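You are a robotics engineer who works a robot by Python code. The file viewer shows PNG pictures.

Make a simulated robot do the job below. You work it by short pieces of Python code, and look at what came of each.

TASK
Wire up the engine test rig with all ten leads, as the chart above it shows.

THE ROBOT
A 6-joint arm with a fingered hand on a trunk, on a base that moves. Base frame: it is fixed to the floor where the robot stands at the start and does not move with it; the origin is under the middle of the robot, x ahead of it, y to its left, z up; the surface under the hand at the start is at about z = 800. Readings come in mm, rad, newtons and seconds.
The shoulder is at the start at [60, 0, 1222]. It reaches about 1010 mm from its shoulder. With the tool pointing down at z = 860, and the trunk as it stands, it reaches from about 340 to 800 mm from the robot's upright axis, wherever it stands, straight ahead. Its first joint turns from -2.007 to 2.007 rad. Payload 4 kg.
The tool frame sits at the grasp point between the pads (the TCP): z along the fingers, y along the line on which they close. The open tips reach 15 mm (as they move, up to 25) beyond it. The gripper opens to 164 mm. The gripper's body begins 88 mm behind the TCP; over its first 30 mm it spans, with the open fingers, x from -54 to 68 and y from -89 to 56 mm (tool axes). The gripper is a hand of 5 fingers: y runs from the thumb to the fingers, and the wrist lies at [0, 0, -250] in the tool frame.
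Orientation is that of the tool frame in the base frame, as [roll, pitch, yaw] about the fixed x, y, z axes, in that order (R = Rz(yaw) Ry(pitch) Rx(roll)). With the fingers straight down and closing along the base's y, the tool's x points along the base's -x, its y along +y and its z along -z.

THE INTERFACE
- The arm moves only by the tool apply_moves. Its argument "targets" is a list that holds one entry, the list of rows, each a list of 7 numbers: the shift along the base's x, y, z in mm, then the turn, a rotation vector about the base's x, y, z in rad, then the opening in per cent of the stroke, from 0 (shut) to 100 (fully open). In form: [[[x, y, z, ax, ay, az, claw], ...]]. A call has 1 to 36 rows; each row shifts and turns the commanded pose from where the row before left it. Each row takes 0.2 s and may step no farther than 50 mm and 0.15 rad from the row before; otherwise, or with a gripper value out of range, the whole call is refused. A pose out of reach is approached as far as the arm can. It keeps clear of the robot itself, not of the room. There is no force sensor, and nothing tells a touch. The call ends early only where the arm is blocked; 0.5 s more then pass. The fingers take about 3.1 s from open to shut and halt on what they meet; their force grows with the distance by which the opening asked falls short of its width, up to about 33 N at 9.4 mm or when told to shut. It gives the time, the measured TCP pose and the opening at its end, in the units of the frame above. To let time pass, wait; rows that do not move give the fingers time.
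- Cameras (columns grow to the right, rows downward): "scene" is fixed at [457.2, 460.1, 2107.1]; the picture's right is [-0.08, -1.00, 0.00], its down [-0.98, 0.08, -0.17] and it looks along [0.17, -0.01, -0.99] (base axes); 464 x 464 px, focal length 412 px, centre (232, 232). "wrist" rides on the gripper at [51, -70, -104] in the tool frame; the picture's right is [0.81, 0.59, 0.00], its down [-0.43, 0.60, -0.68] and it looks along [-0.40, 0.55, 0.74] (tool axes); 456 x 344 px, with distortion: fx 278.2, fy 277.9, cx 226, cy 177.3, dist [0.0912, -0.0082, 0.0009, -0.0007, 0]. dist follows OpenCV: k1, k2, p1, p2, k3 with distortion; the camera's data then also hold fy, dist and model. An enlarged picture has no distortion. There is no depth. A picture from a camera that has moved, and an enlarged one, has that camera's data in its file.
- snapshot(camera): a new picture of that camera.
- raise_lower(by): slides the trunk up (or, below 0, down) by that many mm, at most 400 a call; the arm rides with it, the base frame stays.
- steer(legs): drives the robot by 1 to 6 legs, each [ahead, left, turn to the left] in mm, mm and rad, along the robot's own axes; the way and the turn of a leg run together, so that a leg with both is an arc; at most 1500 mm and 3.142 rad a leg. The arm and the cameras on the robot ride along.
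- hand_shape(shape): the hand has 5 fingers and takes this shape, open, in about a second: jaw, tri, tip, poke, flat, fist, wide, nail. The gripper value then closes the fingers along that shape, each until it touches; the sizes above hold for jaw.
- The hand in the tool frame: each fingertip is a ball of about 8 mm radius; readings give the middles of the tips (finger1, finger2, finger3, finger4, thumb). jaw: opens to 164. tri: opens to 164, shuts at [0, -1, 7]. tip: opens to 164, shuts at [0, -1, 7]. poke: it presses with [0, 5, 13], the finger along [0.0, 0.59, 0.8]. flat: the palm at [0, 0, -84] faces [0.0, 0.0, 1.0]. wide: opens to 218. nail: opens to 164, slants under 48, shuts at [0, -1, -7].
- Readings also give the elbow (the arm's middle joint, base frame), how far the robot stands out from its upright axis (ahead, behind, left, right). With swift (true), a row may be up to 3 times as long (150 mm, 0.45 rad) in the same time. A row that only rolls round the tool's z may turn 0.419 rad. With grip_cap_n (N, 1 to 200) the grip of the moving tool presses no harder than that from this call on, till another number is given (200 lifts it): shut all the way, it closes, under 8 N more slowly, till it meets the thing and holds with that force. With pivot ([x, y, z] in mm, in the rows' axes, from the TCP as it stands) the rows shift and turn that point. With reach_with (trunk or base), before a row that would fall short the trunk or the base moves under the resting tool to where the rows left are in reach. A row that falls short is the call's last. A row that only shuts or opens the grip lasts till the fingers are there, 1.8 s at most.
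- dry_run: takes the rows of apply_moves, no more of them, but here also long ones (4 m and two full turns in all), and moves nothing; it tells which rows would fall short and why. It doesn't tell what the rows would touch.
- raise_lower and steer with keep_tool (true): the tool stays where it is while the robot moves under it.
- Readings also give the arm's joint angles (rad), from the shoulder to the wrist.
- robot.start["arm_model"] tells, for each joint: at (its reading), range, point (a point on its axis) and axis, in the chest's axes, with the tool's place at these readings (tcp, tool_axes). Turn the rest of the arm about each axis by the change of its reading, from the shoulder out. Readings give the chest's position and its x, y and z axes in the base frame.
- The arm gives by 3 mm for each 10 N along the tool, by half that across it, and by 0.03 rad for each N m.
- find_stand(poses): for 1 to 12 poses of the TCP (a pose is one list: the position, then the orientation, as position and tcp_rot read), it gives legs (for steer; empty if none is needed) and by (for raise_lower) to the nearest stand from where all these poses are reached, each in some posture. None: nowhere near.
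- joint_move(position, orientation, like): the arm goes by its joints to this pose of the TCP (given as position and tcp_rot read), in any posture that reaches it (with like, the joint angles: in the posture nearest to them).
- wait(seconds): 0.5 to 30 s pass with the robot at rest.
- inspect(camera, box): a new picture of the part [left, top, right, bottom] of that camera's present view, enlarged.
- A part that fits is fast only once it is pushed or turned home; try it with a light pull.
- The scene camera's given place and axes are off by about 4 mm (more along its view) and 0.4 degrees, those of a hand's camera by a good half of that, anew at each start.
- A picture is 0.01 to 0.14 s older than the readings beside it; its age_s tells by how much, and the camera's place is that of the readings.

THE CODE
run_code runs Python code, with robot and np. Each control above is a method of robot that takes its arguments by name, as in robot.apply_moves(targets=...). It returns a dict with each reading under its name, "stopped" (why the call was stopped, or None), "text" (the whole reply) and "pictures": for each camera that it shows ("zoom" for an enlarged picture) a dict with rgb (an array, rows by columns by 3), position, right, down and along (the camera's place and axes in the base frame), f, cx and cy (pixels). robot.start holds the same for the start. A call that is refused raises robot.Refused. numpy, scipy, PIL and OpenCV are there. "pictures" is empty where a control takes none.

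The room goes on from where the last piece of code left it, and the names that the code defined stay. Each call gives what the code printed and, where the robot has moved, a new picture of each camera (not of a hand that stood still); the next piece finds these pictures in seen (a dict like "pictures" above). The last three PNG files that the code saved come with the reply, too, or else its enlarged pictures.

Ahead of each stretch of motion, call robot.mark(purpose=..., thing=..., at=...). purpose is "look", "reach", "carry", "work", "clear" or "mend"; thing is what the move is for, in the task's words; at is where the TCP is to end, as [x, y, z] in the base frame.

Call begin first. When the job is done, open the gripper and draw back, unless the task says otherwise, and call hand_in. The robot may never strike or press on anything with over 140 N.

Request:
begin()

```text
The code runs in /workdir/runs/start0.
t: 0.0
position: [515.7, -60.8, 1170.7]
tcp_rot: [-3.141, -0.001, 3.14]
gripper_width: 164.1
shape: jaw
fingertips: [[86.1, -28.3, 7.7], [53.4, 73.8, 7.0], [-53.2, 73.2, 6.9], [-84.7, -28.6, 7.2], [-0.3, -90.1, 7.4]]
joint angles: [0.134, 0.117, 0.0, 1.92, 0.0, 1.105, -1.705]
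elbow: [137.7, -13.1, 1570.0]
trunk travel left (down, up): [-750.0, 240.0]
robot x, y, heading: [-2.6, 0.8, 0.0]
stands out: [612.0, 308.0, 308.0, 308.0]
chest position: [0.8, 1.4, 1221.1]
chest axes: [[1.0, 0.0, -0.001], [0.0, 1.0, -0.0007], [0.001, 0.0007, 1.0]]
at 0 s; pictures: scene, wrist
```

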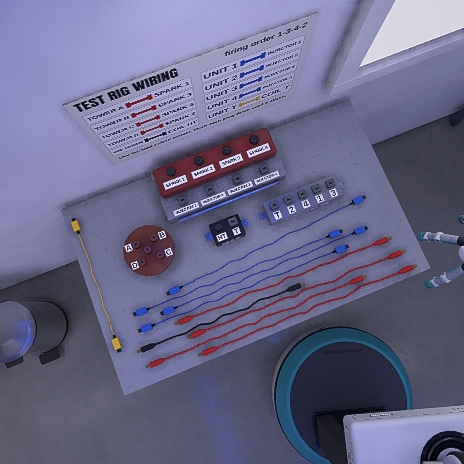

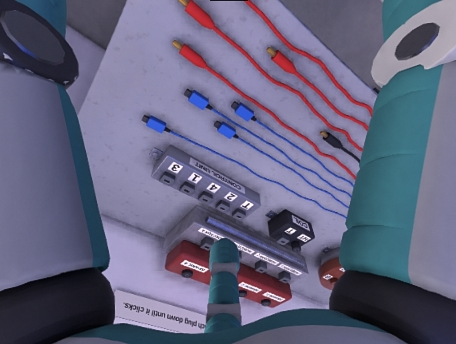

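```python
import json
from PIL import Image
print({k:v for k,v in robot.start.items() if k not in ('pictures','text')})
for c,p in robot.start['pictures'].items(): print(c,{k:v for k,v in p.items() if k!='rgb'})
def zoom(cam,box,name):
    r=robot.inspect(camera=cam,box=box)
    p=r['pictures']['zoom']
    Image.fromarray(p['rgb']).save(name)
    return p
p=zoom('scene',[55,10,200,170],'a.png'); print(p['rgb'].shape,{k:v for k,v in p.items() if k!='rgb'})
p=zoom('scene',[185,5,330,150],'b.png')
p=zoom('scene',[110,110,350,300],'c.png')
```

```text
{'stopped': None, 't': 0.0, 'position': [515.7, -60.8, 1170.7], 'tcp_rot': [-3.141, -0.001, 3.14], 'gripper_width': 164.1, 'shape': 'jaw', 'fingertips': [[86.1, -28.3, 7.7], [53.4, 73.8, 7.0], [-53.2, 73.2, 6.9], [-84.7, -28.6, 7.2], [-0.3, -90.1, 7.4]], 'joint angles': [0.134, 0.117, 0.0, 1.92, 0.0, 1.105, -1.705], 'elbow': [137.7, -13.1, 1570.0], 'trunk travel left (down, up)': [-750.0, 240.0], 'robot x, y, heading': [-2.6, 0.8, 0.0], 'stands out': [612.0, 308.0, 308.0, 308.0], 'chest position': [0.8, 1.4, 1221.1], 'chest axes': [[1.0, 0.0, -0.001], [0.0, 1.0, -0.0007], [0.001, 0.0007, 1.0]], 'arm_model': {'at': [0.13509, 0.11694, 0.0, 1.91986, -0.00017, 1.10479, -1.70606], 'range': [[-1.95477, 1.95477], [-0.31416, 2.70526], [0.0, 0.0], [0.03491, 2.56563], [-2.86234, 2.86234], [-1.41372, 1.41372], [-3.00197, 3.00197]], 'point': [[58.9, -0.8, -99.6], [58.7, -0.8, 0.4], [70.9, -2.6, 105.5], [137.5, -11.8, 346.3], [269.4, -29.7, 323.1], [512.9, -62.7, 199.8], [512.9, -62.7, 129.8]], 'axis': [[0.001, 0.0007, -1.0], [0.1348, 0.9909, 0.0008], [0.0, 0.0, 0.0], [0.1348, 0.9909, 0.0008], [0.8857, -0.1201, -0.4485], [0.1347, 0.9909, 0.0007], [0.001, 0.0006, -1.0]], 'slides': [False, False, False, False, False, False, False], 'tcp': [513.1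, -62.6, -50.2], 'tool_axes': [[-1.0, -0.0001, -0.001], [-0.0001, 1.0, 0.0006], [0.001, 0.0006, -1.0]]}}
scene {'position': array([ 457.2,  460.1, 2107.1]), 'right': array([-0.0832, -0.9965,  0.    ]), 'down': array([-0.9821,  0.082 , -0.1695]), 'along': array([ 0.1689, -0.0141, -0.9855]), 'f': 411.7, 'cx': 232.0, 'cy': 232.0, 'age_s': 0.045}
wrist {'position': array([ 464.8, -130.5, 1273.2]), 'right': array([-0.8094,  0.5872,  0.0014]), 'down': array([0.4336, 0.596 , 0.6759]), 'along': array([ 0.3961,  0.5476, -0.737 ]), 'f': 278.2, 'cx': 226.0, 'cy': 177.3, 'fy': 277.9, 'dist': array([ 0.0912, -0.0082,  0.0009, -0.0007,  0.    ]), 'model': 'radial', 'age_s': 0.02}
(464, 464, 3) {'position': array([ 457.2,  460.1, 2107.1]), 'right': array([-0.0832, -0.9965,  0.    ]), 'down': array([-0.9821,  0.082 , -0.1695]), 'along': array([ 0.1689, -0.0141, -0.9855]), 'f': 1193.9, 'cx': 535.0, 'cy': 643.8, 'age_s': 0.045}
at 0 s; pictures: a.png, b.png, c.png
```

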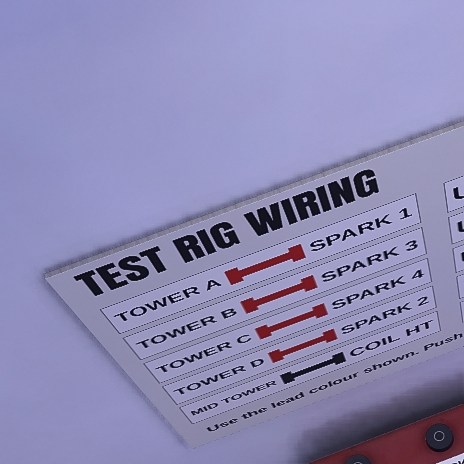

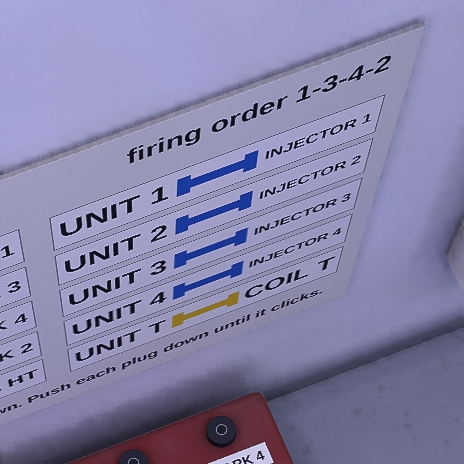

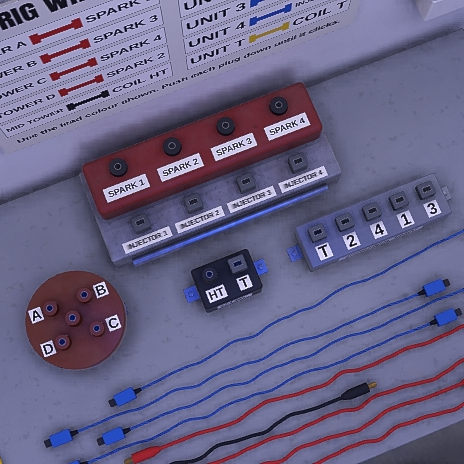

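```python
def zoom(cam,box,name=None,up=2):
    r=robot.inspect(camera=cam,box=box)
    p=r['pictures']['zoom']
    if name:
        im=Image.fromarray(p['rgb']); im.resize((im.width*up,im.height*up),Image.BICUBIC).save(name)
    return p
p=zoom('scene',[110,215,190,295],'a.png')
p=zoom('scene',[195,180,275,260],'b.png')
p=zoom('scene',[265,160,345,240],'c.png')
```

```text
at 0 s; pictures: a.png, b.png, c.png
```

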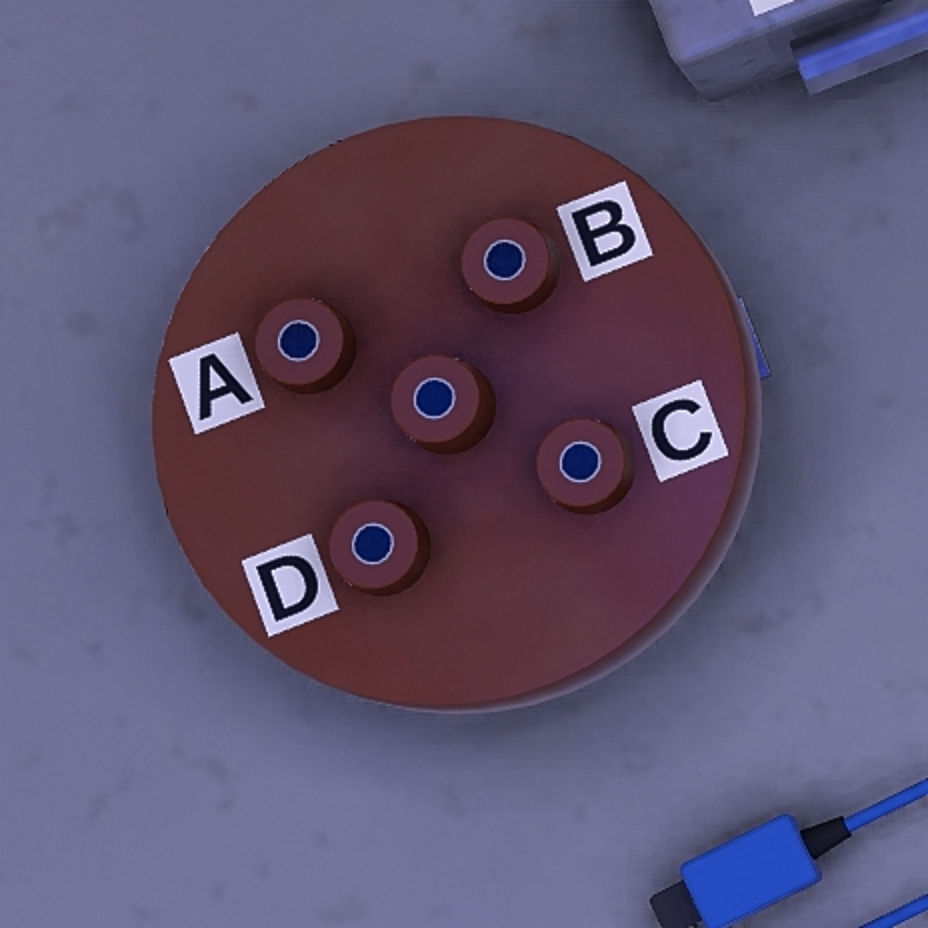

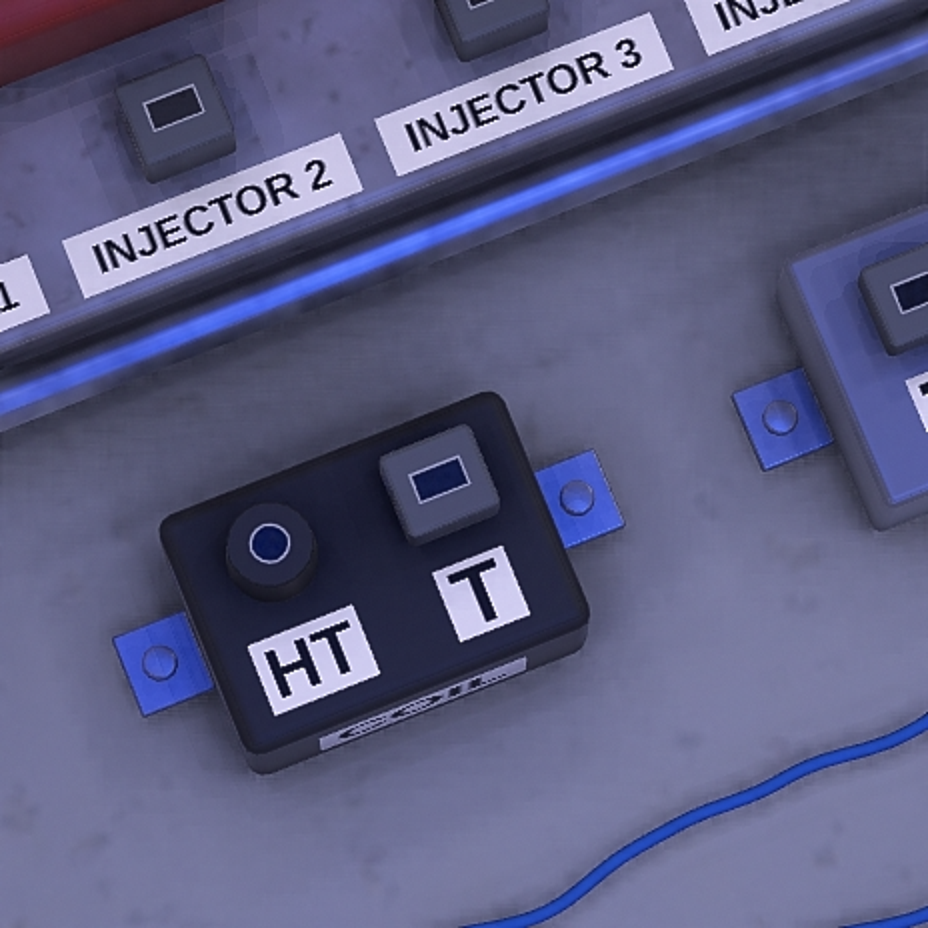

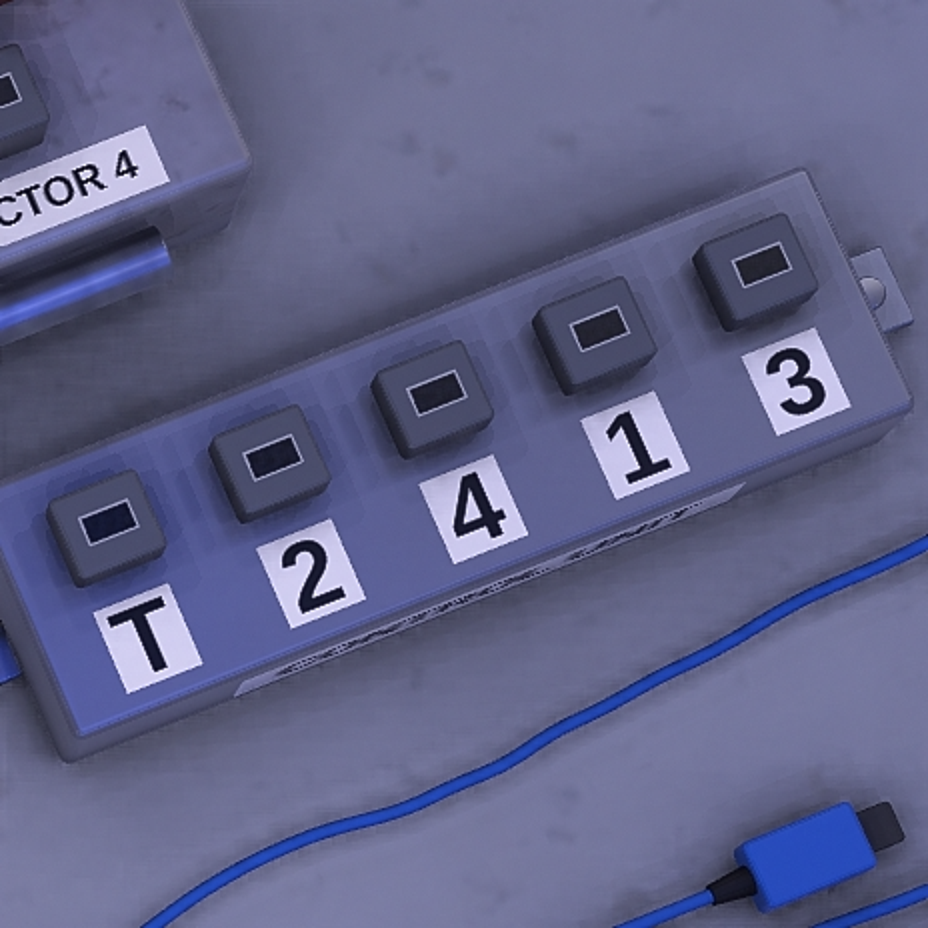

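```python
p=zoom('scene',[105,270,225,390],'a.png')
p=zoom('scene',[310,185,430,305],'b.png')
p=zoom('wrist',[130,0,300,150],'c.png')
```

```text
at 0 s; pictures: a.png, b.png, c.png
```

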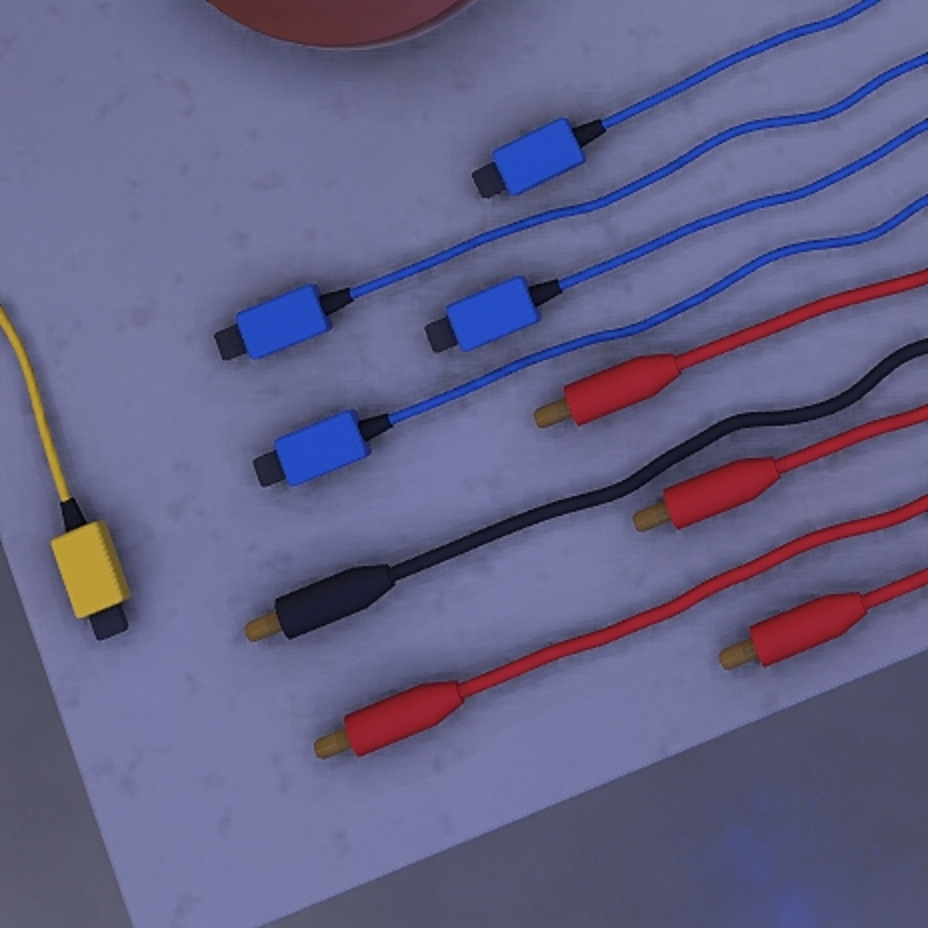

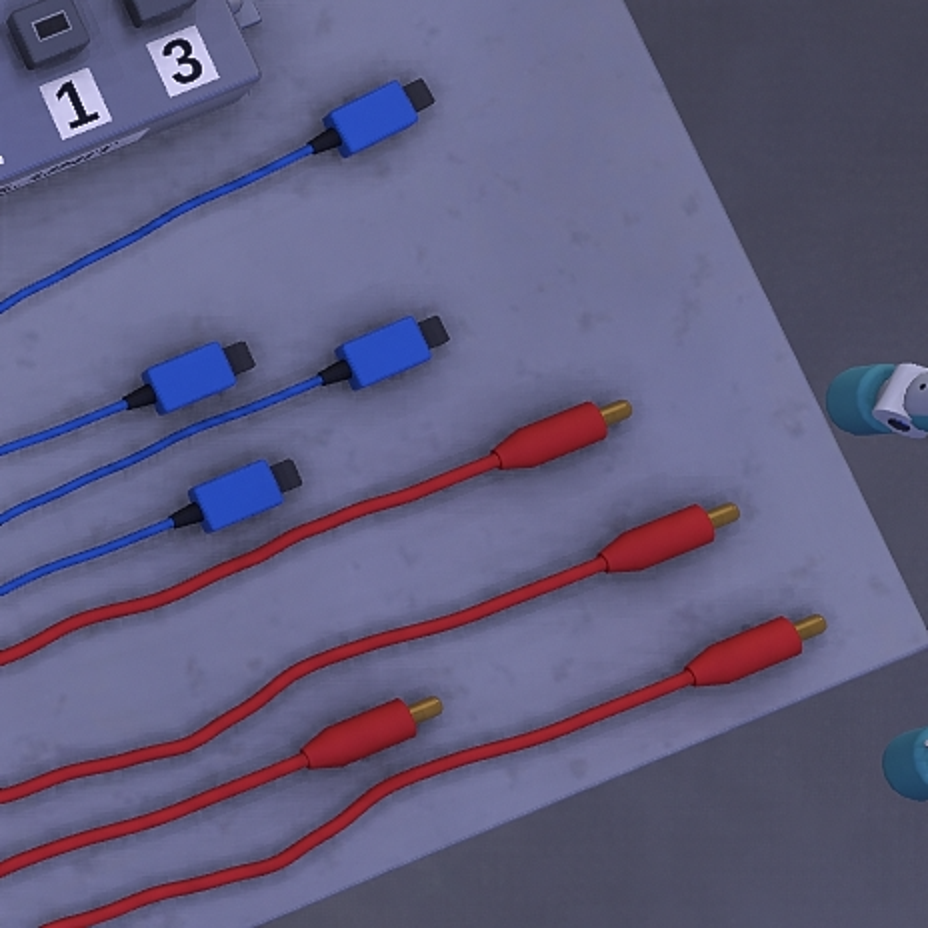

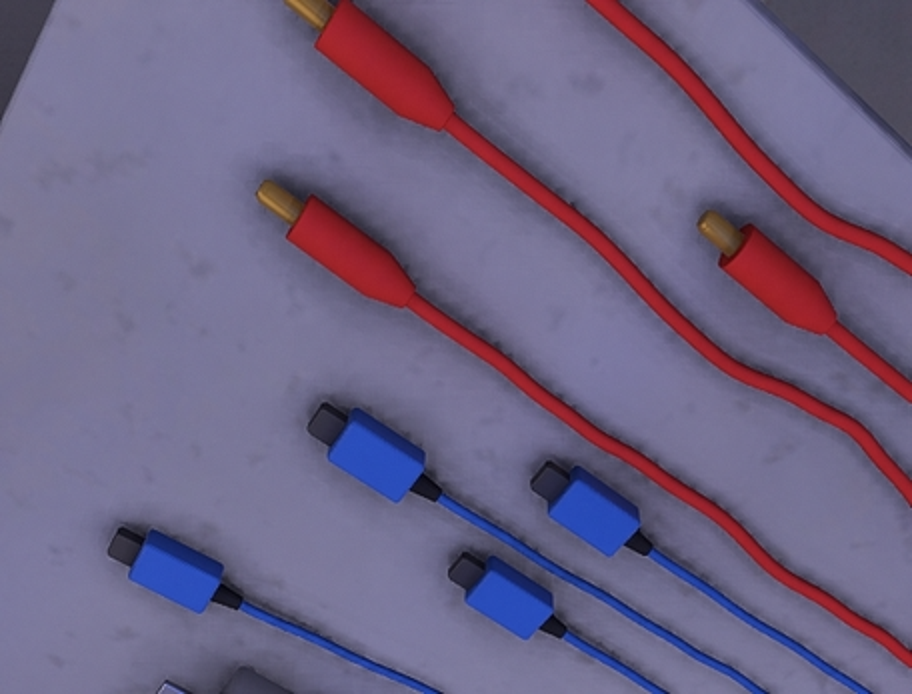

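```python
import time
pz1=zoom('wrist',[145,135,265,225],'a.png')
pz2=zoom('wrist',[160,200,320,320],'b.png')
pz3=zoom('scene',[145,120,290,225],'c.png')
for p in (pz1,pz2,pz3): print(p['rgb'].shape,{k:v for k,v in p.items() if k!='rgb'})
```

```text
(347, 456, 3) {'position': array([ 464.8, -130.5, 1273.2]), 'right': array([-0.8094,  0.5872,  0.0014]), 'down': array([0.4336, 0.596 , 0.6759]), 'along': array([ 0.3961,  0.5476, -0.737 ]), 'f': 1063.9, 'cx': 307.1, 'cy': 163.1, 'age_s': 0.02}
(347, 456, 3) {'position': array([ 464.8, -130.5, 1273.2]), 'right': array([-0.8094,  0.5872,  0.0014]), 'down': array([0.4336, 0.596 , 0.6759]), 'along': array([ 0.3961,  0.5476, -0.737 ]), 'f': 799.7, 'cx': 188.4, 'cy': -59.5, 'age_s': 0.02}
(464, 464, 3) {'position': array([ 457.2,  460.1, 2107.1]), 'right': array([-0.0832, -0.9965,  0.    ]), 'down': array([-0.9821,  0.082 , -0.1695]), 'along': array([ 0.1689, -0.0141, -0.9855]), 'f': 1317.4, 'cx': 278.4, 'cy': 422.4, 'age_s': 0.045}
at 0 s; pictures: a.png, b.png, c.png
```

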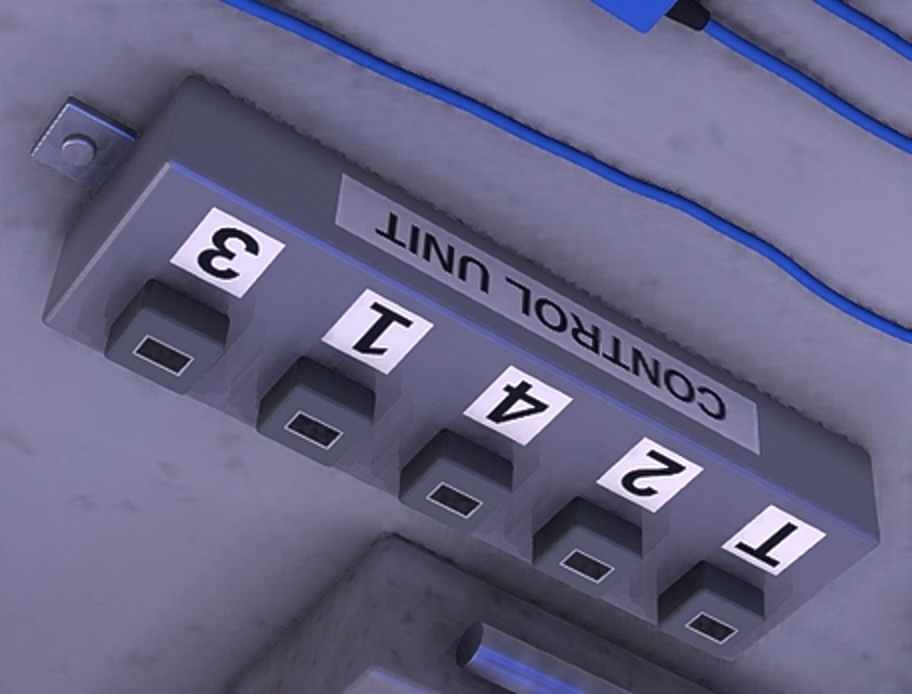

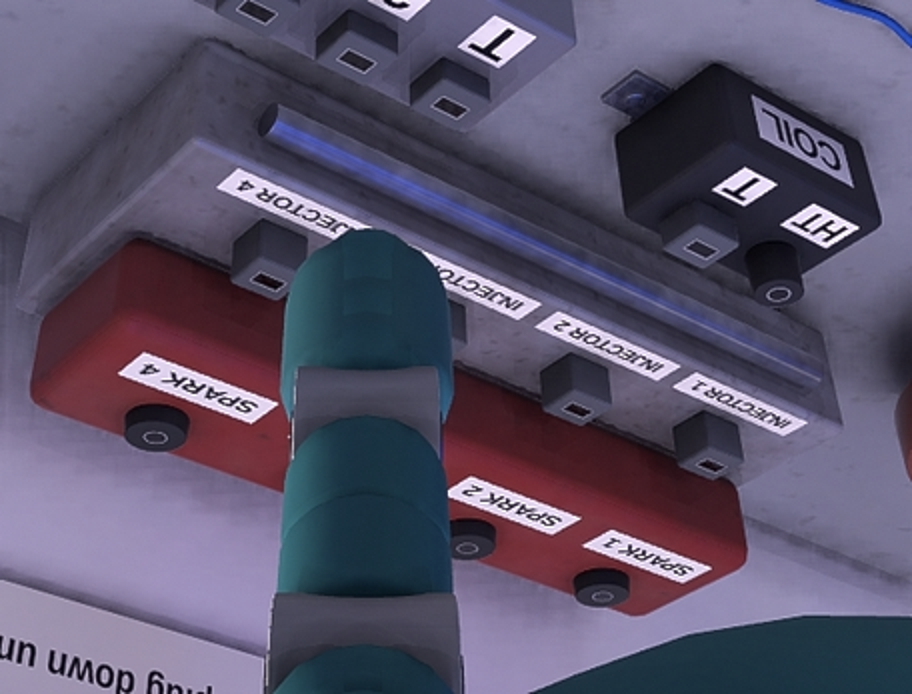

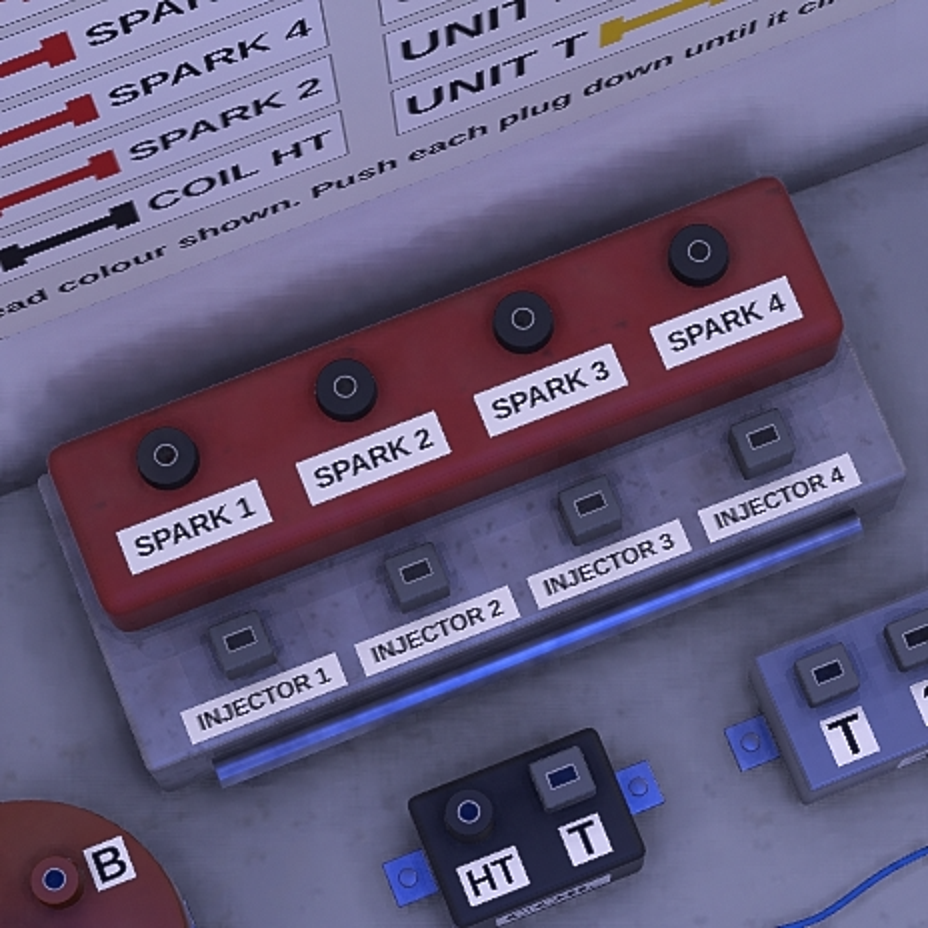

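```python
import cv2
from scipy.spatial.transform import Rotation as Rot
np.set_printoptions(precision=1,suppress=True,linewidth=160)
def ray(p,u,v):
    d=p['along']+p['right']*(u-p['cx'])/p['f']+p['down']*(v-p['cy'])/p.get('fy',p['f'])
    return np.array(p['position'],float),d/np.linalg.norm(d)
def atz(p,u,v,z):
    o,d=ray(p,u,v); return o+d*(z-o[2])/d[2]
def tri(rays):
    A=np.zeros((3,3));b=np.zeros(3)
    for o,d in rays:
        M=np.eye(3)-np.outer(d,d);A+=M;b+=M@o
    x=np.linalg.solve(A,b)
    return x,[round(float(np.linalg.norm(np.cross(x-o,d))),1) for o,d in rays]
def proj(p,X):
    X=np.atleast_2d(X)-p['position']; z=X@p['along']
    return np.stack([p['cx']+p['f']*(X@p['right'])/z,p['cy']+p['f']*(X@p['down'])/z],-1)
sU=zoom('scene',[265,160,345,240]); sC=zoom('scene',[195,180,275,260]); sD=zoom('scene',[110,215,190,295])
sR=zoom('scene',[310,185,430,305]); sL=zoom('scene',[105,270,225,390]); wP=zoom('wrist',[130,0,300,150])
pairs={'U3':(sU,762,264,pz1,163,356),'U1':(sU,599,328,pz1,313,430),'U4':(sU,436,393,pz1,454,500),'U2':(sU,272,457,pz1,587,566),'UT':(sU,108,522,pz1,712,628),
'CT':(sC,439,479,pz2,701,248),'HT':(sC,269,543,pz2,778,293),'I4':(pz3,763,436,pz2,266,282),'I2':(pz3,415,571,pz2,577,409),'I1':(pz3,240,639,pz2,712,465),
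'S4':(pz3,699,251,pz2,154,437),'S2':(pz3,345,386,pz2,467,548),'S1':(pz3,166,455,pz2,601,595),
'Ucorner':(sU,912,402,pz1,170,162),'Ubolt':(sU,870,292,pz1,78,151),'redtip':(sR,631,406,wP,260,186),'bluetip':(sR,432,90,wP,114,540),
'bluecab':(sR,312,149,wP,240,603),'redcab':(sR,497,459,wP,412,298),'blue2cab':(sR,322,379,wP,439,495),'Cbolt':(sC,576,497,pz2,632,98)}
for k,(a,u,v,b,u2,v2) in pairs.items():
    print(k,*tri([ray(a,u/2,v/2),ray(b,u2/2,v2/2)]))
```

```text
U3 [801.5 119.5 850.1] [2.9, 2.9]
U1 [787.5 165.6 849.8] [2.7, 2.7]
U4 [773.1 211.7 850. ] [2.5, 2.5]
U2 [759.  257.9 850.2] [2.6, 2.6]
UT [744.6 303.8 850.6] [2.5, 2.5]
CT [701.5 437.5 862. ] [2.2, 2.2]
HT [687.5 483.6 866. ] [2.0, 2.0]
I4 [858.5 326.9 877.5] [2.3, 2.3]
I2 [805.  500.2 877.1] [2.3, 2.3]
I1 [777.9 586.3 878. ] [2.5, 2.5]
S4 [941.3 352.5 912.7] [2.4, 2.4]
S2 [887.7 525.6 913.4] [2.3, 2.3]
S1 [861.4 611.9 912.9] [1.9, 1.9]
Ucorner [763.3  79.2 834.7] [3.0, 3.0]
Ubolt [804.   77.1 801.3] [3.2, 3.2]
redtip [616.7 -63.9 807.5] [3.2, 3.2]
bluetip [757.   -0.3 805.2] [3.9, 3.9]
bluecab [737.   52.  803.5] [2.9, 2.9]
redcab [599.1  -5.6 808.2] [3.3, 3.3]
blue2cab [639.   60.9 805.4] [3.0, 3.0]
Cbolt [705.7 398.7 800.4] [2.0, 2.0]
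at 0 s; pictures: 017_zoom.png, 018_zoom.png, 019_zoom.png
```

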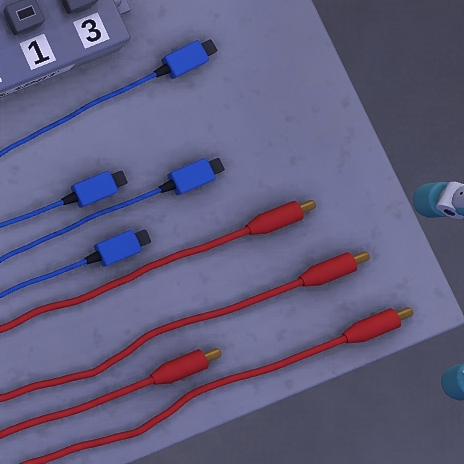

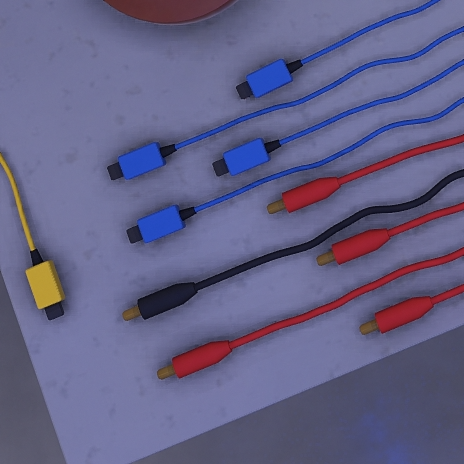

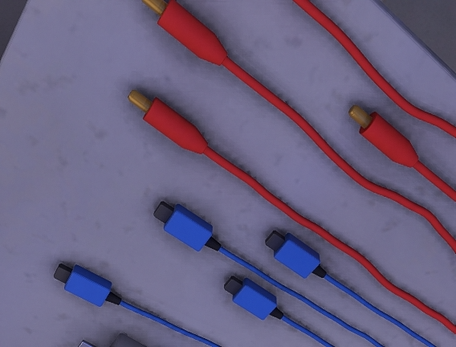

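```python
PH=np.radians(17.15)
RT=Rot.from_euler('z',PH).as_matrix()   # table->base
def toB(p): return RT@np.asarray(p,float)
def toT(p): return RT.T@np.asarray(p,float)
SC=robot.start['pictures']['scene']
def ortho(z,xr=(400,1100),yr=(-350,750),s=2.0,tile=110,cam=None):
    # top view in table frame; image up = +X_T, left = +Y_T
    H=int((xr[1]-xr[0])*s);W=int((yr[1]-yr[0])*s)
    xs=xr[1]-(np.arange(H)+.5)/s; ys=yr[1]-(np.arange(W)+.5)/s
    P=np.stack([np.repeat(xs,W),np.tile(ys,H),np.full(H*W,z)],-1)@RT.T
    if cam is not None: P=cam(P)
    uv=proj(SC,P); out=np.zeros((H*W,3),np.uint8)
    u0,v0=np.floor(np.clip(uv.min(0),0,463));u1,v1=np.ceil(np.clip(uv.max(0),0,463))
    st=tile-4
    for a in np.arange(u0,u1,st):
        for b in np.arange(v0,v1,st):
            m=(uv[:,0]>=a)&(uv[:,0]<a+st)&(uv[:,1]>=b)&(uv[:,1]<b+st)
            if not m.any(): continue
            l=int(min(max(a-2,0),464-tile));t=int(min(max(b-2,0),464-tile))
            p=robot.inspect(camera='scene',box=[l,t,l+tile,t+tile])['pictures']['zoom']
            q=(proj(p,P).reshape(H,W,2)-0.5).astype(np.float32)
            im=cv2.remap(p['rgb'],q[...,0],q[...,1],cv2.INTER_CUBIC,borderMode=cv2.BORDER_REPLICATE).reshape(-1,3)
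            out[m]=im[m]
    return out.reshape(H,W,3)
def grid(im,xr,yr,s,step=50,lines=True):
    im=im.copy()
    for x in range(int(np.ceil(xr[0]/step)*step),int(xr[1])+1,step):
        r=int((xr[1]-x)*s); cv2.line(im,(0,r),(12,r),(255,255,0),1); cv2.putText(im,str(x),(14,r+4),0,0.4,(255,255,0),1)
        for y in range(int(np.ceil(yr[0]/step)*step),int(yr[1])+1,step):
            if lines: cv2.drawMarker(im,(int((yr[1]-y)*s),r),(255,255,0),cv2.MARKER_CROSS,5,1)
    for y in range(int(np.ceil(yr[0]/step)*step),int(yr[1])+1,step):
        c=int((yr[1]-y)*s); cv2.line(im,(c,0),(c,12),(255,255,0),1); cv2.putText(im,str(y),(c-12,24),0,0.4,(255,255,0),1)
    return im
def save(im,n): Image.fromarray(im).save(n)
xr=(400,1100);yr=(-350,750)
O0=ortho(806,xr,yr,2.0,tile=80)
save(grid(cv2.resize(O0,None,fx=.7,fy=.7,interpolation=cv2.INTER_AREA),xr,yr,1.4),'a.png')
o=ortho(806,(480,630),(440,680),5.0,tile=78); save(grid(o,(480,630),(440,680),5.0,10),'b.png')
```

```text
at 0 s; pictures: a.png, b.png
```

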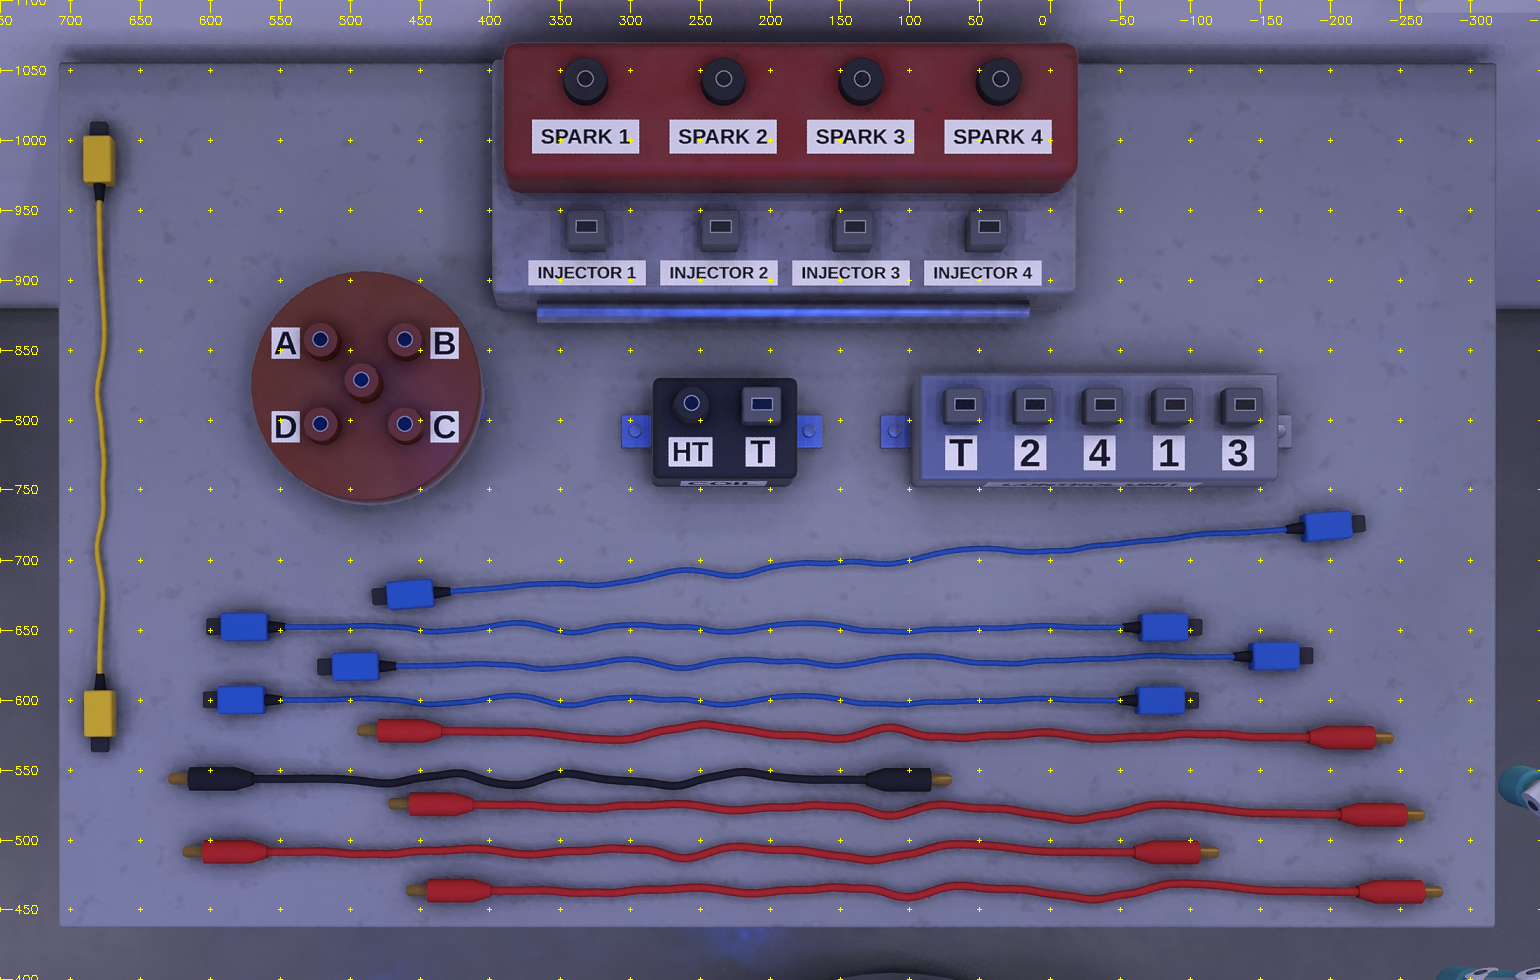

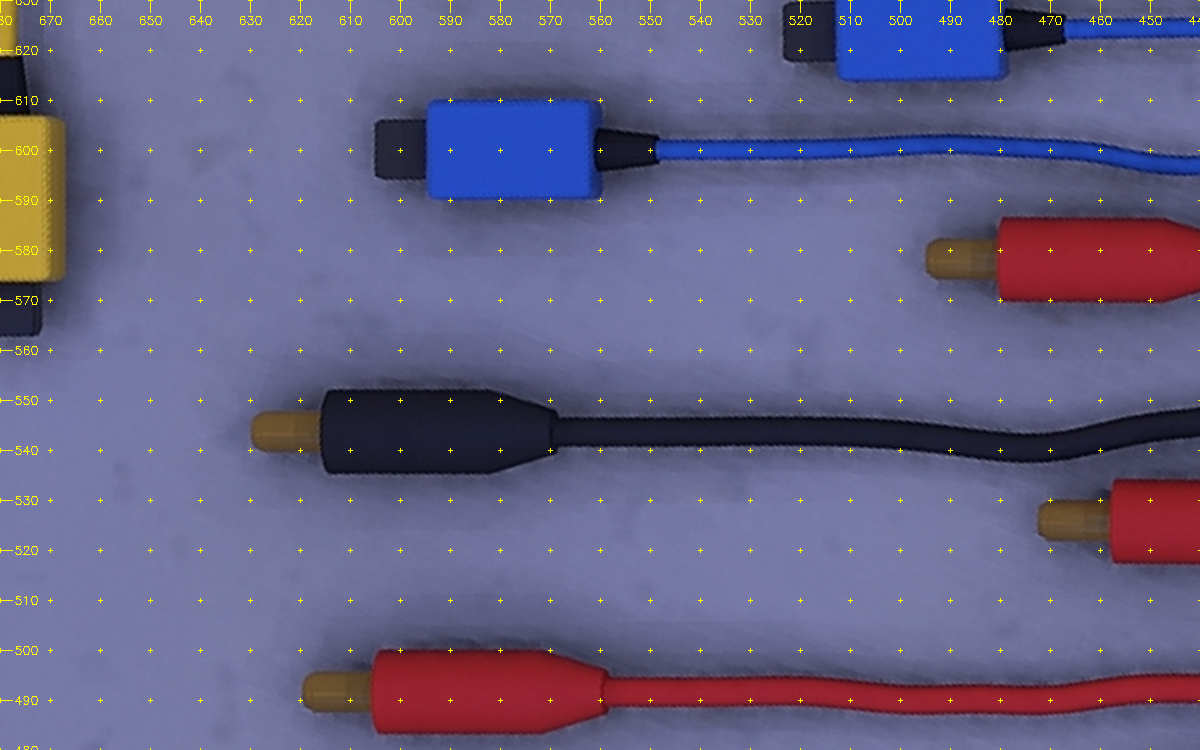

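```python
from scipy.optimize import least_squares
AM=robot.start['arm_model']
JI=[0,1,3,4,5,6]
AX=np.array(AM['axis']);PT=np.array(AM['point']);AT=np.array(AM['at']);RG=np.array(AM['range'])
def fk(q):  # q 7 -> chest frame pose, plus elbow, wrist
    R=np.eye(3);t=np.zeros(3);pts=[]
    for i in JI:
        a=AX[i]/np.linalg.norm(AX[i]);Ri=Rot.from_rotvec(a*(q[i]-AT[i])).as_matrix()
        pts.append(R@PT[i]+t)
        t=R@(PT[i]-Ri@PT[i])+t;R=R@Ri
    return R@np.array(AM['tcp'])+t,R@np.array(AM['tool_axes']).T,pts
def ik(p,R,q0):
    def f(x):
        q=np.zeros(7);q[JI]=x;pp,RR,_=fk(q)
        return np.r_[pp-p,200*Rot.from_matrix(RR@R.T).as_rotvec()]
    s=least_squares(f,np.array(q0)[JI],method='lm',max_nfev=200)
    q=np.zeros(7);q[JI]=s.x
    return q,np.linalg.norm(s.fun)
def margin(q): return min(min(q[i]-RG[i,0],RG[i,1]-q[i]) for i in JI)
def unit(v): v=np.asarray(v,float);return v/np.linalg.norm(v)
def toolR(t,n,th):
    # tool orientation for plug tip direction t, face normal n, tilt th
    t=unit(t);n=unit(n);z=np.sin(th)*t-np.cos(th)*n;y=-np.cos(th)*t-np.sin(th)*n
    return np.stack([np.cross(y,z),y,z],1)
th=np.radians(52)
picks={'R1r':(463,-245,-90),'R1l':(463,423,90),'R2l':(491,583,90),'Kr':(544,107,-90),'B3l':(652,577,90),'B3r':(652,-82,-90),'B4r':(725,-198,-90),'B4l':(676,457,90),'Y':(986,679,0)}
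socks={'U3':(801,-122,850),'UT':(801,71,850),'I1':(916,331,877),'I4':(916,59,877),'S1':(1003,331,913),'S4':(1003,59,913),'A':(843,509,870),'D':(787,509,870)}
np.set_printoptions(precision=2)
for ch in [(100,200,1221),(100,250,1150)]:
    print(ch)
    for k,(x,y,a) in picks.items():
        a=np.radians(a);R=toolR([np.cos(a),np.sin(a),0],[0,0,1],th);p=np.array([x,y,808])-R@[0,25,7]
        q,e=ik(p-ch,R,[0,.3,0,1.9,np.sign(a)*-0.9,1.1,0]);print(k,q[JI],round(e,1),round(margin(q),2))
    for k,s in socks.items():
        R=toolR([0,0,-1],[-1,0,0],th);p=np.array(s)+[0,0,24]-R@[0,25,7]
        q,e=ik(p-ch,R,[0,.5,0,1.5,0,.5,0]);print(k,q[JI],round(e,1),round(margin(q),2))
```

```text
(100, 200, 1221)
R1r [ 0.7   0.99  2.05 -2.2   0.84 -0.11] 0.0 0.52
R1l [-0.12  0.96  2.29  1.77  0.92 -0.13] 0.0 0.28
R2l [-0.53  0.98  2.08  2.05  0.87  0.09] 0.0 0.48
Kr [-0.24  0.99  2.05 -1.25  0.94 -0.13] 0.0 0.48
B3l [-0.37  1.11  1.62  1.6   0.83  0.52] 0.0 0.59
B3r [ 0.19  1.08  1.72 -1.48  0.89 -0.44] 0.0 0.52
B4r [ 0.36  2.43 -0.9  -0.87  1.32 -1.83] 0.0 -0.93
B4l [-0.14  1.11  1.65  1.4   0.91  0.49] 0.0 0.5
Y [-0.61  1.77  0.21  2.12 -0.43  1.34] 60.2 0.17
U3 [ 0.61  0.99  1.59  4.74 -0.36 -5.24] 0.0 -2.24
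UT [ 0.27  0.86  1.89 -0.57 -0.31  0.34] 0.0 0.67
I1 [-0.22  0.99  1.5  -1.51  0.14  1.69] 0.0 1.07
I4 [ 0.24  0.99  1.49  1.47  0.15 -1.66] 0.0 1.08
S1 [-0.2   1.12  1.1  -0.44  0.29  0.57] 0.0 1.07
S4 [ 0.21  1.13  1.09  0.45  0.3  -0.59] 0.0 1.06
A [-0.55  1.    1.49 -1.39  0.33  1.83] 0.0 1.07
D [-0.6   0.91  1.68 -4.78 -0.36  5.28] 0.0 -2.28
(100, 250, 1150)
R1r [ 0.79  0.82  2.05 -2.16  0.73 -0.3 ] 0.0 0.52
R1l [0.04 0.72 2.41 1.52 0.91 0.01] 0.0 0.15
R2l [-0.42  0.75  2.25  1.88  0.86  0.17] 0.0 0.31
Kr [-0.12  0.77  2.18 -1.32  0.94 -0.23] 0.0 0.38
B3l [-0.28  0.92  1.78  1.48  0.86  0.58] 0.0 0.55
B3r [ 0.28  0.92  1.78 -1.48  0.86 -0.58] 0.0 0.55
B4r [ 0.43  2.32 -0.92 -7.11  1.35 -8.26] 0.0 -5.26
B4l [-0.04  0.93  1.76  1.27  0.97  0.56] 0.0 0.45
Y [-0.58  1.68  0.21  2.28 -0.55  1.15] 21.8 0.17
U3 [ 0.67  0.9   1.53  1.19  0.43 -1.72] 0.0 0.99
UT [ 0.37  0.72  1.9  -1.14 -0.24  0.83] 0.0 0.66
I1 [-0.14  0.82  1.58 -0.85  0.12  0.95] 0.0 0.98
I4 [ 0.32  0.88  1.48  0.92  0.24 -1.16] 0.0 1.09
S1 [-0.12  0.97  1.19 -0.24  0.33  0.32] 0.0 1.08
S4 [ 0.28  1.04  1.06  0.42  0.43 -0.6 ] 0.0 0.98
A [-0.47  0.8   1.65  1.85 -0.3  -1.48] 0.0 0.92
D [-0.52  0.71  1.83  1.59 -0.31 -1.16] 0.0 0.73
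at 0 s; pictures: none, as the robot has not moved
```

```python
def ik2(p,R):
    # analytic-ish: seed from wrist position, j6>0 branch
    w=p-250*R[:,2]; j1=-np.arctan2(w[1]+0.8,w[0]-58.8)
    best=None
    for j5 in (0,-1.5,1.5):
      for j7 in (0,-1.5,1.5):
        q,e=ik(p,R,[j1,.7,0,1.7,j5,.8,j7])
        q=(q+np.pi)%(2*np.pi)-np.pi
        if e<0.5 and q[3]>0.2:
            if q[5]<0: q[5]*=-1;q[4]+=np.pi;q[6]+=np.pi;q=(q+np.pi)%(2*np.pi)-np.pi
            return q,e
        if best is None or e<best[1]: best=(q,e)
    return best
for ch in [(60,200,1020),(60,200,940),(60,200,860)]:
    print(ch)
    for k,(x,y,a) in picks.items():
        a=np.radians(a);R=toolR([np.cos(a),np.sin(a),0],[0,0,1],th);p=np.array([x,y,808])-R@[0,25,7]
        q,e=ik2(p-ch,R);print(k,q[JI],round(e,1),round(margin(q),2))
    for k,s in socks.items():
        R=toolR([0,0,-1],[-1,0,0],th);p=np.array(s)+[0,0,24]-R@[0,25,7]
        q,e=ik2(p-ch,R);print(k,q[JI],round(e,1),round(margin(q),2))
```

```text
(60, 200, 1020)
R1r [ 0.64  0.47  2.15 -1.73  0.69 -0.67] 0.0 0.42
R1l [-0.11  0.33  2.41  1.36  0.93  0.51] 0.0 0.16
R2l [-0.49  0.46  2.18  1.6   0.77  0.67] 0.0 0.39
Kr [-0.22  0.48  2.13 -1.03  1.11 -0.58] 0.0 0.3
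B3l [-0.34  0.73  1.67  1.28  0.89  0.97] 0.0 0.53
B3r [ 0.17  0.68  1.76 -1.21  0.98 -0.87] 0.0 0.44
B4r [ 0.33  0.91  1.34 -1.17  0.95 -1.15] 0.0 0.47
B4l [-0.13  0.72  1.69  1.16  1.02  0.9 ] 0.0 0.39
Y [-0.59  1.53  0.21  2.39 -0.56  1.  ] 55.2 0.17
U3 [ 0.57  0.67  1.54  0.8   0.48 -1.2 ] 0.0 0.94
UT [ 0.25  0.49  1.84  0.77  0.22 -0.95] 0.0 0.72
I1 [-0.21  0.73  1.37 -0.33  0.41  0.47] 0.0 1.0
I4 [ 0.22  0.74  1.36  0.34  0.42 -0.49] 0.0 1.0
S1 [-0.18  0.99  0.82 -0.18  0.69  0.29] 0.0 0.73
S4 [ 0.2   1.    0.8   0.19  0.69 -0.3 ] 0.0 0.72
A [-0.52  0.73  1.4  -0.66  0.52  1.01] 0.0 0.89
D [-0.56  0.6   1.61 -0.79  0.48  1.19] 0.0 0.92
(60, 200, 940)
R1r [ 0.64  0.29  2.15 -1.51  0.69 -0.97] 0.0 0.42
R1l [-0.11  0.1   2.4   1.21  0.99  0.78] 0.0 0.16
R2l [-0.49  0.27  2.17  1.41  0.78  0.94] 0.0 0.39
Kr [-0.22  0.3   2.13 -0.97  1.21 -0.75] 0.0 0.2
B3l [-0.34  0.59  1.67  1.18  0.93  1.14] 0.0 0.48
B3r [ 0.17  0.53  1.76 -1.13  1.04 -1.03] 0.0 0.38
B4r [ 0.33  0.78  1.34 -1.09  1.   -1.28] 0.0 0.41
B4l [-0.13  0.58  1.68  1.09  1.08  1.04] 0.0 0.33
Y [-0.59  1.44  0.21  2.46 -0.63  0.91] 53.8 0.17
U3 [ 0.57  0.57  1.49  0.63  0.59 -1.01] 0.0 0.82
UT [ 0.25  0.37  1.8   0.44  0.36 -0.61] 0.0 0.68
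I1 [-0.21  0.64  1.3  -0.25  0.56  0.38] 0.0 0.86
I4 [ 0.22  0.65  1.29  0.26  0.56 -0.39] 0.0 0.85
S1 [-0.18  0.97  0.66 -0.15  0.86  0.24] 0.0 0.55
S4 [ 0.2   0.98  0.64  0.16  0.87 -0.26] 0.0 0.54
A [-0.52  0.63  1.33 -0.53  0.65  0.86] 0.0 0.77
D [-0.56  0.5   1.55 -0.62  0.6   0.99] 0.0 0.81
(60, 200, 860)
R1r [ 0.64  0.14  2.1  -1.27  0.72 -1.27] 0.0 0.45
R1l [-0.11 -0.08  2.35  1.08  1.09  1.03] 0.0 0.22
R2l [-0.49  0.12  2.12  1.22  0.84  1.21] 0.0 0.43
Kr [-0.22  0.15  2.08 -0.92  1.33 -0.92] 0.0 0.09
B3l [-0.34  0.48  1.62  1.08  1.    1.31] 0.0 0.41
B3r [ 0.17  0.42  1.71 -1.05  1.11 -1.2 ] 0.0 0.3
B4r [ 0.33  0.69  1.28 -1.01  1.07 -1.43] 0.0 0.34
B4l [-0.13  0.47  1.64  1.02  1.16  1.2 ] 0.0 0.25
Y [-0.59  1.34  0.21  2.51 -0.69  0.83] 58.2 0.17
U3 [ 0.57  0.5   1.4   0.51  0.73 -0.86] 0.0 0.68
UT [ 0.25  0.28  1.71  0.3   0.53 -0.46] 0.0 0.59
I1 [-0.21  0.59  1.18 -0.2   0.73  0.31] 0.0 0.69
I4 [ 0.22  0.6   1.17  0.2   0.73 -0.33] 0.0 0.68
S1 [-0.18  1.11  0.21 -0.12  1.16  0.19] 2.8 0.17
S4 [ 0.2   1.11  0.21  0.13  1.16 -0.21] 3.8 0.17
A [-0.52  0.58  1.22 -0.44  0.8   0.74] 0.0 0.62
D [-0.56  0.43  1.44 -0.5   0.75  0.85] 0.0 0.66
at 0 s; pictures: none, as the robot has not moved
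```

```python
def show(r,keys=('stopped','t','position','tcp_rot','gripper_width','shape','fingertips','joint angles','robot x, y, heading','chest position')):
    for k in keys: print(k,r.get(k))
robot.mark(purpose='reach',thing='the leads on the test rig',at=[518,305,1171])
r=robot.steer(legs=[[42,208,float(PH)]])
show(r); last=r
print(toT(r['chest position']))
```

```text
stopped None
t 2.1
position [524.2, 300.9, 1170.0]
tcp_rot [-3.138, -0.001, -2.854]
gripper_width 164.1
shape jaw
fingertips [[86.1, -28.3, 7.7], [53.4, 73.8, 7.0], [-53.2, 73.2, 6.9], [-84.7, -28.6, 7.2], [-0.3, -90.1, 7.4]]
joint angles [0.134, 0.119, 0.0, 1.918, -0.002, 1.107, -1.705]
robot x, y, heading [11.4, 212.4, 0.29]
chest position [12.4, 214.7, 1221.8]
[  75.16  201.5  1221.8 ]
at 2 s; pictures: scene, wrist
```

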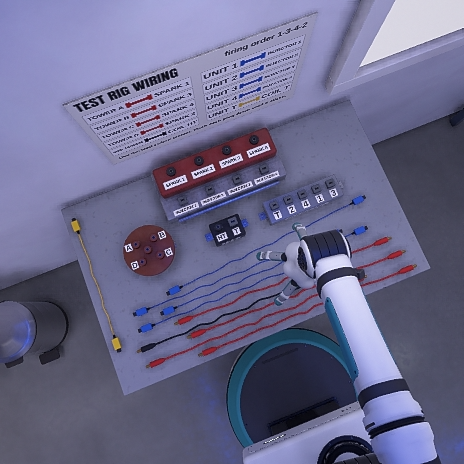

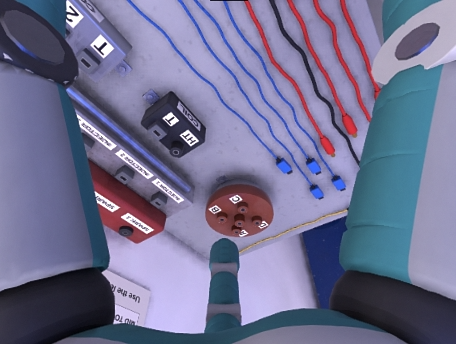

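```python
np.set_printoptions(precision=1)
SK={'UT':(801,70.7,850.3),'U2':(801,22.6,850.3),'U4':(801,-25.6,850.3),'U1':(801,-73.8,850.3),'U3':(801,-122,850.3),
'CT':(799.3,211.2,862),'HT':(799.5,259.4,866),'I1':(916,330.8,877.5),'I2':(916.6,240.5,877.5),'I3':(916.6,150,877.5),'I4':(916.7,59.2,877.5),
'S1':(1003.5,330.7,913),'S2':(1003.3,240.5,913),'S3':(1003.3,150,913),'S4':(1003.3,59.3,913)}
def camT(p):
    q=dict(p)
    for k in ('position','right','down','along'): q[k]=toT(p[k])
    return q
def projfull(p,X):
    X=np.atleast_2d(X)-p['position']; z=X@p['along']; x=(X@p['right'])/z;y=(X@p['down'])/z
    if 'dist' in p:
        k1,k2,p1,p2,k3=p['dist'];r2=x*x+y*y;d=1+k1*r2+k2*r2*r2
        x,y=x*d+2*p1*x*y+p2*(r2+2*x*x),y*d+p1*(r2+2*y*y)+2*p2*x*y
    return np.stack([p['cx']+p['f']*x,p['cy']+p.get('fy',p['f'])*y],-1)
def snap(cam): return camT(robot.snapshot(camera=cam)['pictures'][cam])
def zoomT(cam,full,X,half,name=None,up=2):
    # enlarged picture around table-frame point X, half = half width in mm
    u,v=projfull(full,X)[0]; H,W=full['rgb'].shape[:2]
    d=(np.array(X)-full['position'])@full['along']; h=max(half*full['f']/d,W/12); hv=h*H/W
    h=min(h,W/2);hv=min(hv,H/2)
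    u=np.clip(u,h,W-h);v=np.clip(v,hv,H-hv)
    return camT(zoom(cam,[int(u-h),int(v-hv),int(u+h),int(v+hv)],name,up))
def rectify(p,c,ex,ey,half,s):
    n=int(2*half*s); g=(np.arange(n)+.5)/s-half
    P=np.array(c)+g[None,:,None]*np.array(ex)+g[:,None,None]*np.array(ey)
    q=(projfull(p,P.reshape(-1,3)).reshape(n,n,2)-.5).astype(np.float32)
    return cv2.remap(p['rgb'],q[...,0],q[...,1],cv2.INTER_CUBIC)
wf=snap('wrist'); scf=snap('scene')
pw=zoom('wrist',[190,170,290,245],'a.png')
tiles=[]
for k in ['UT','CT','HT','I1','S1']:
    p=zoomT('scene',scf,SK[k],30); tiles.append(grid(rectify(p,SK[k],[0,-1,0],[-1,0,0],16,8),(-16,16),(-16,16),8,4))
t2=[]
for k in ['U2','CT','HT','I1','S1']:
    p=zoomT('wrist',wf,SK[k],30); t2.append(grid(rectify(p,SK[k],[0,-1,0],[-1,0,0],16,8),(-16,16),(-16,16),8,4))
save(np.vstack([np.hstack(tiles),np.hstack(t2)]),'b.png')
ph=zoom('scene',[245,215,345,315],'c.png')
```

```text
at 2 s; pictures: a.png, b.png, c.png
```

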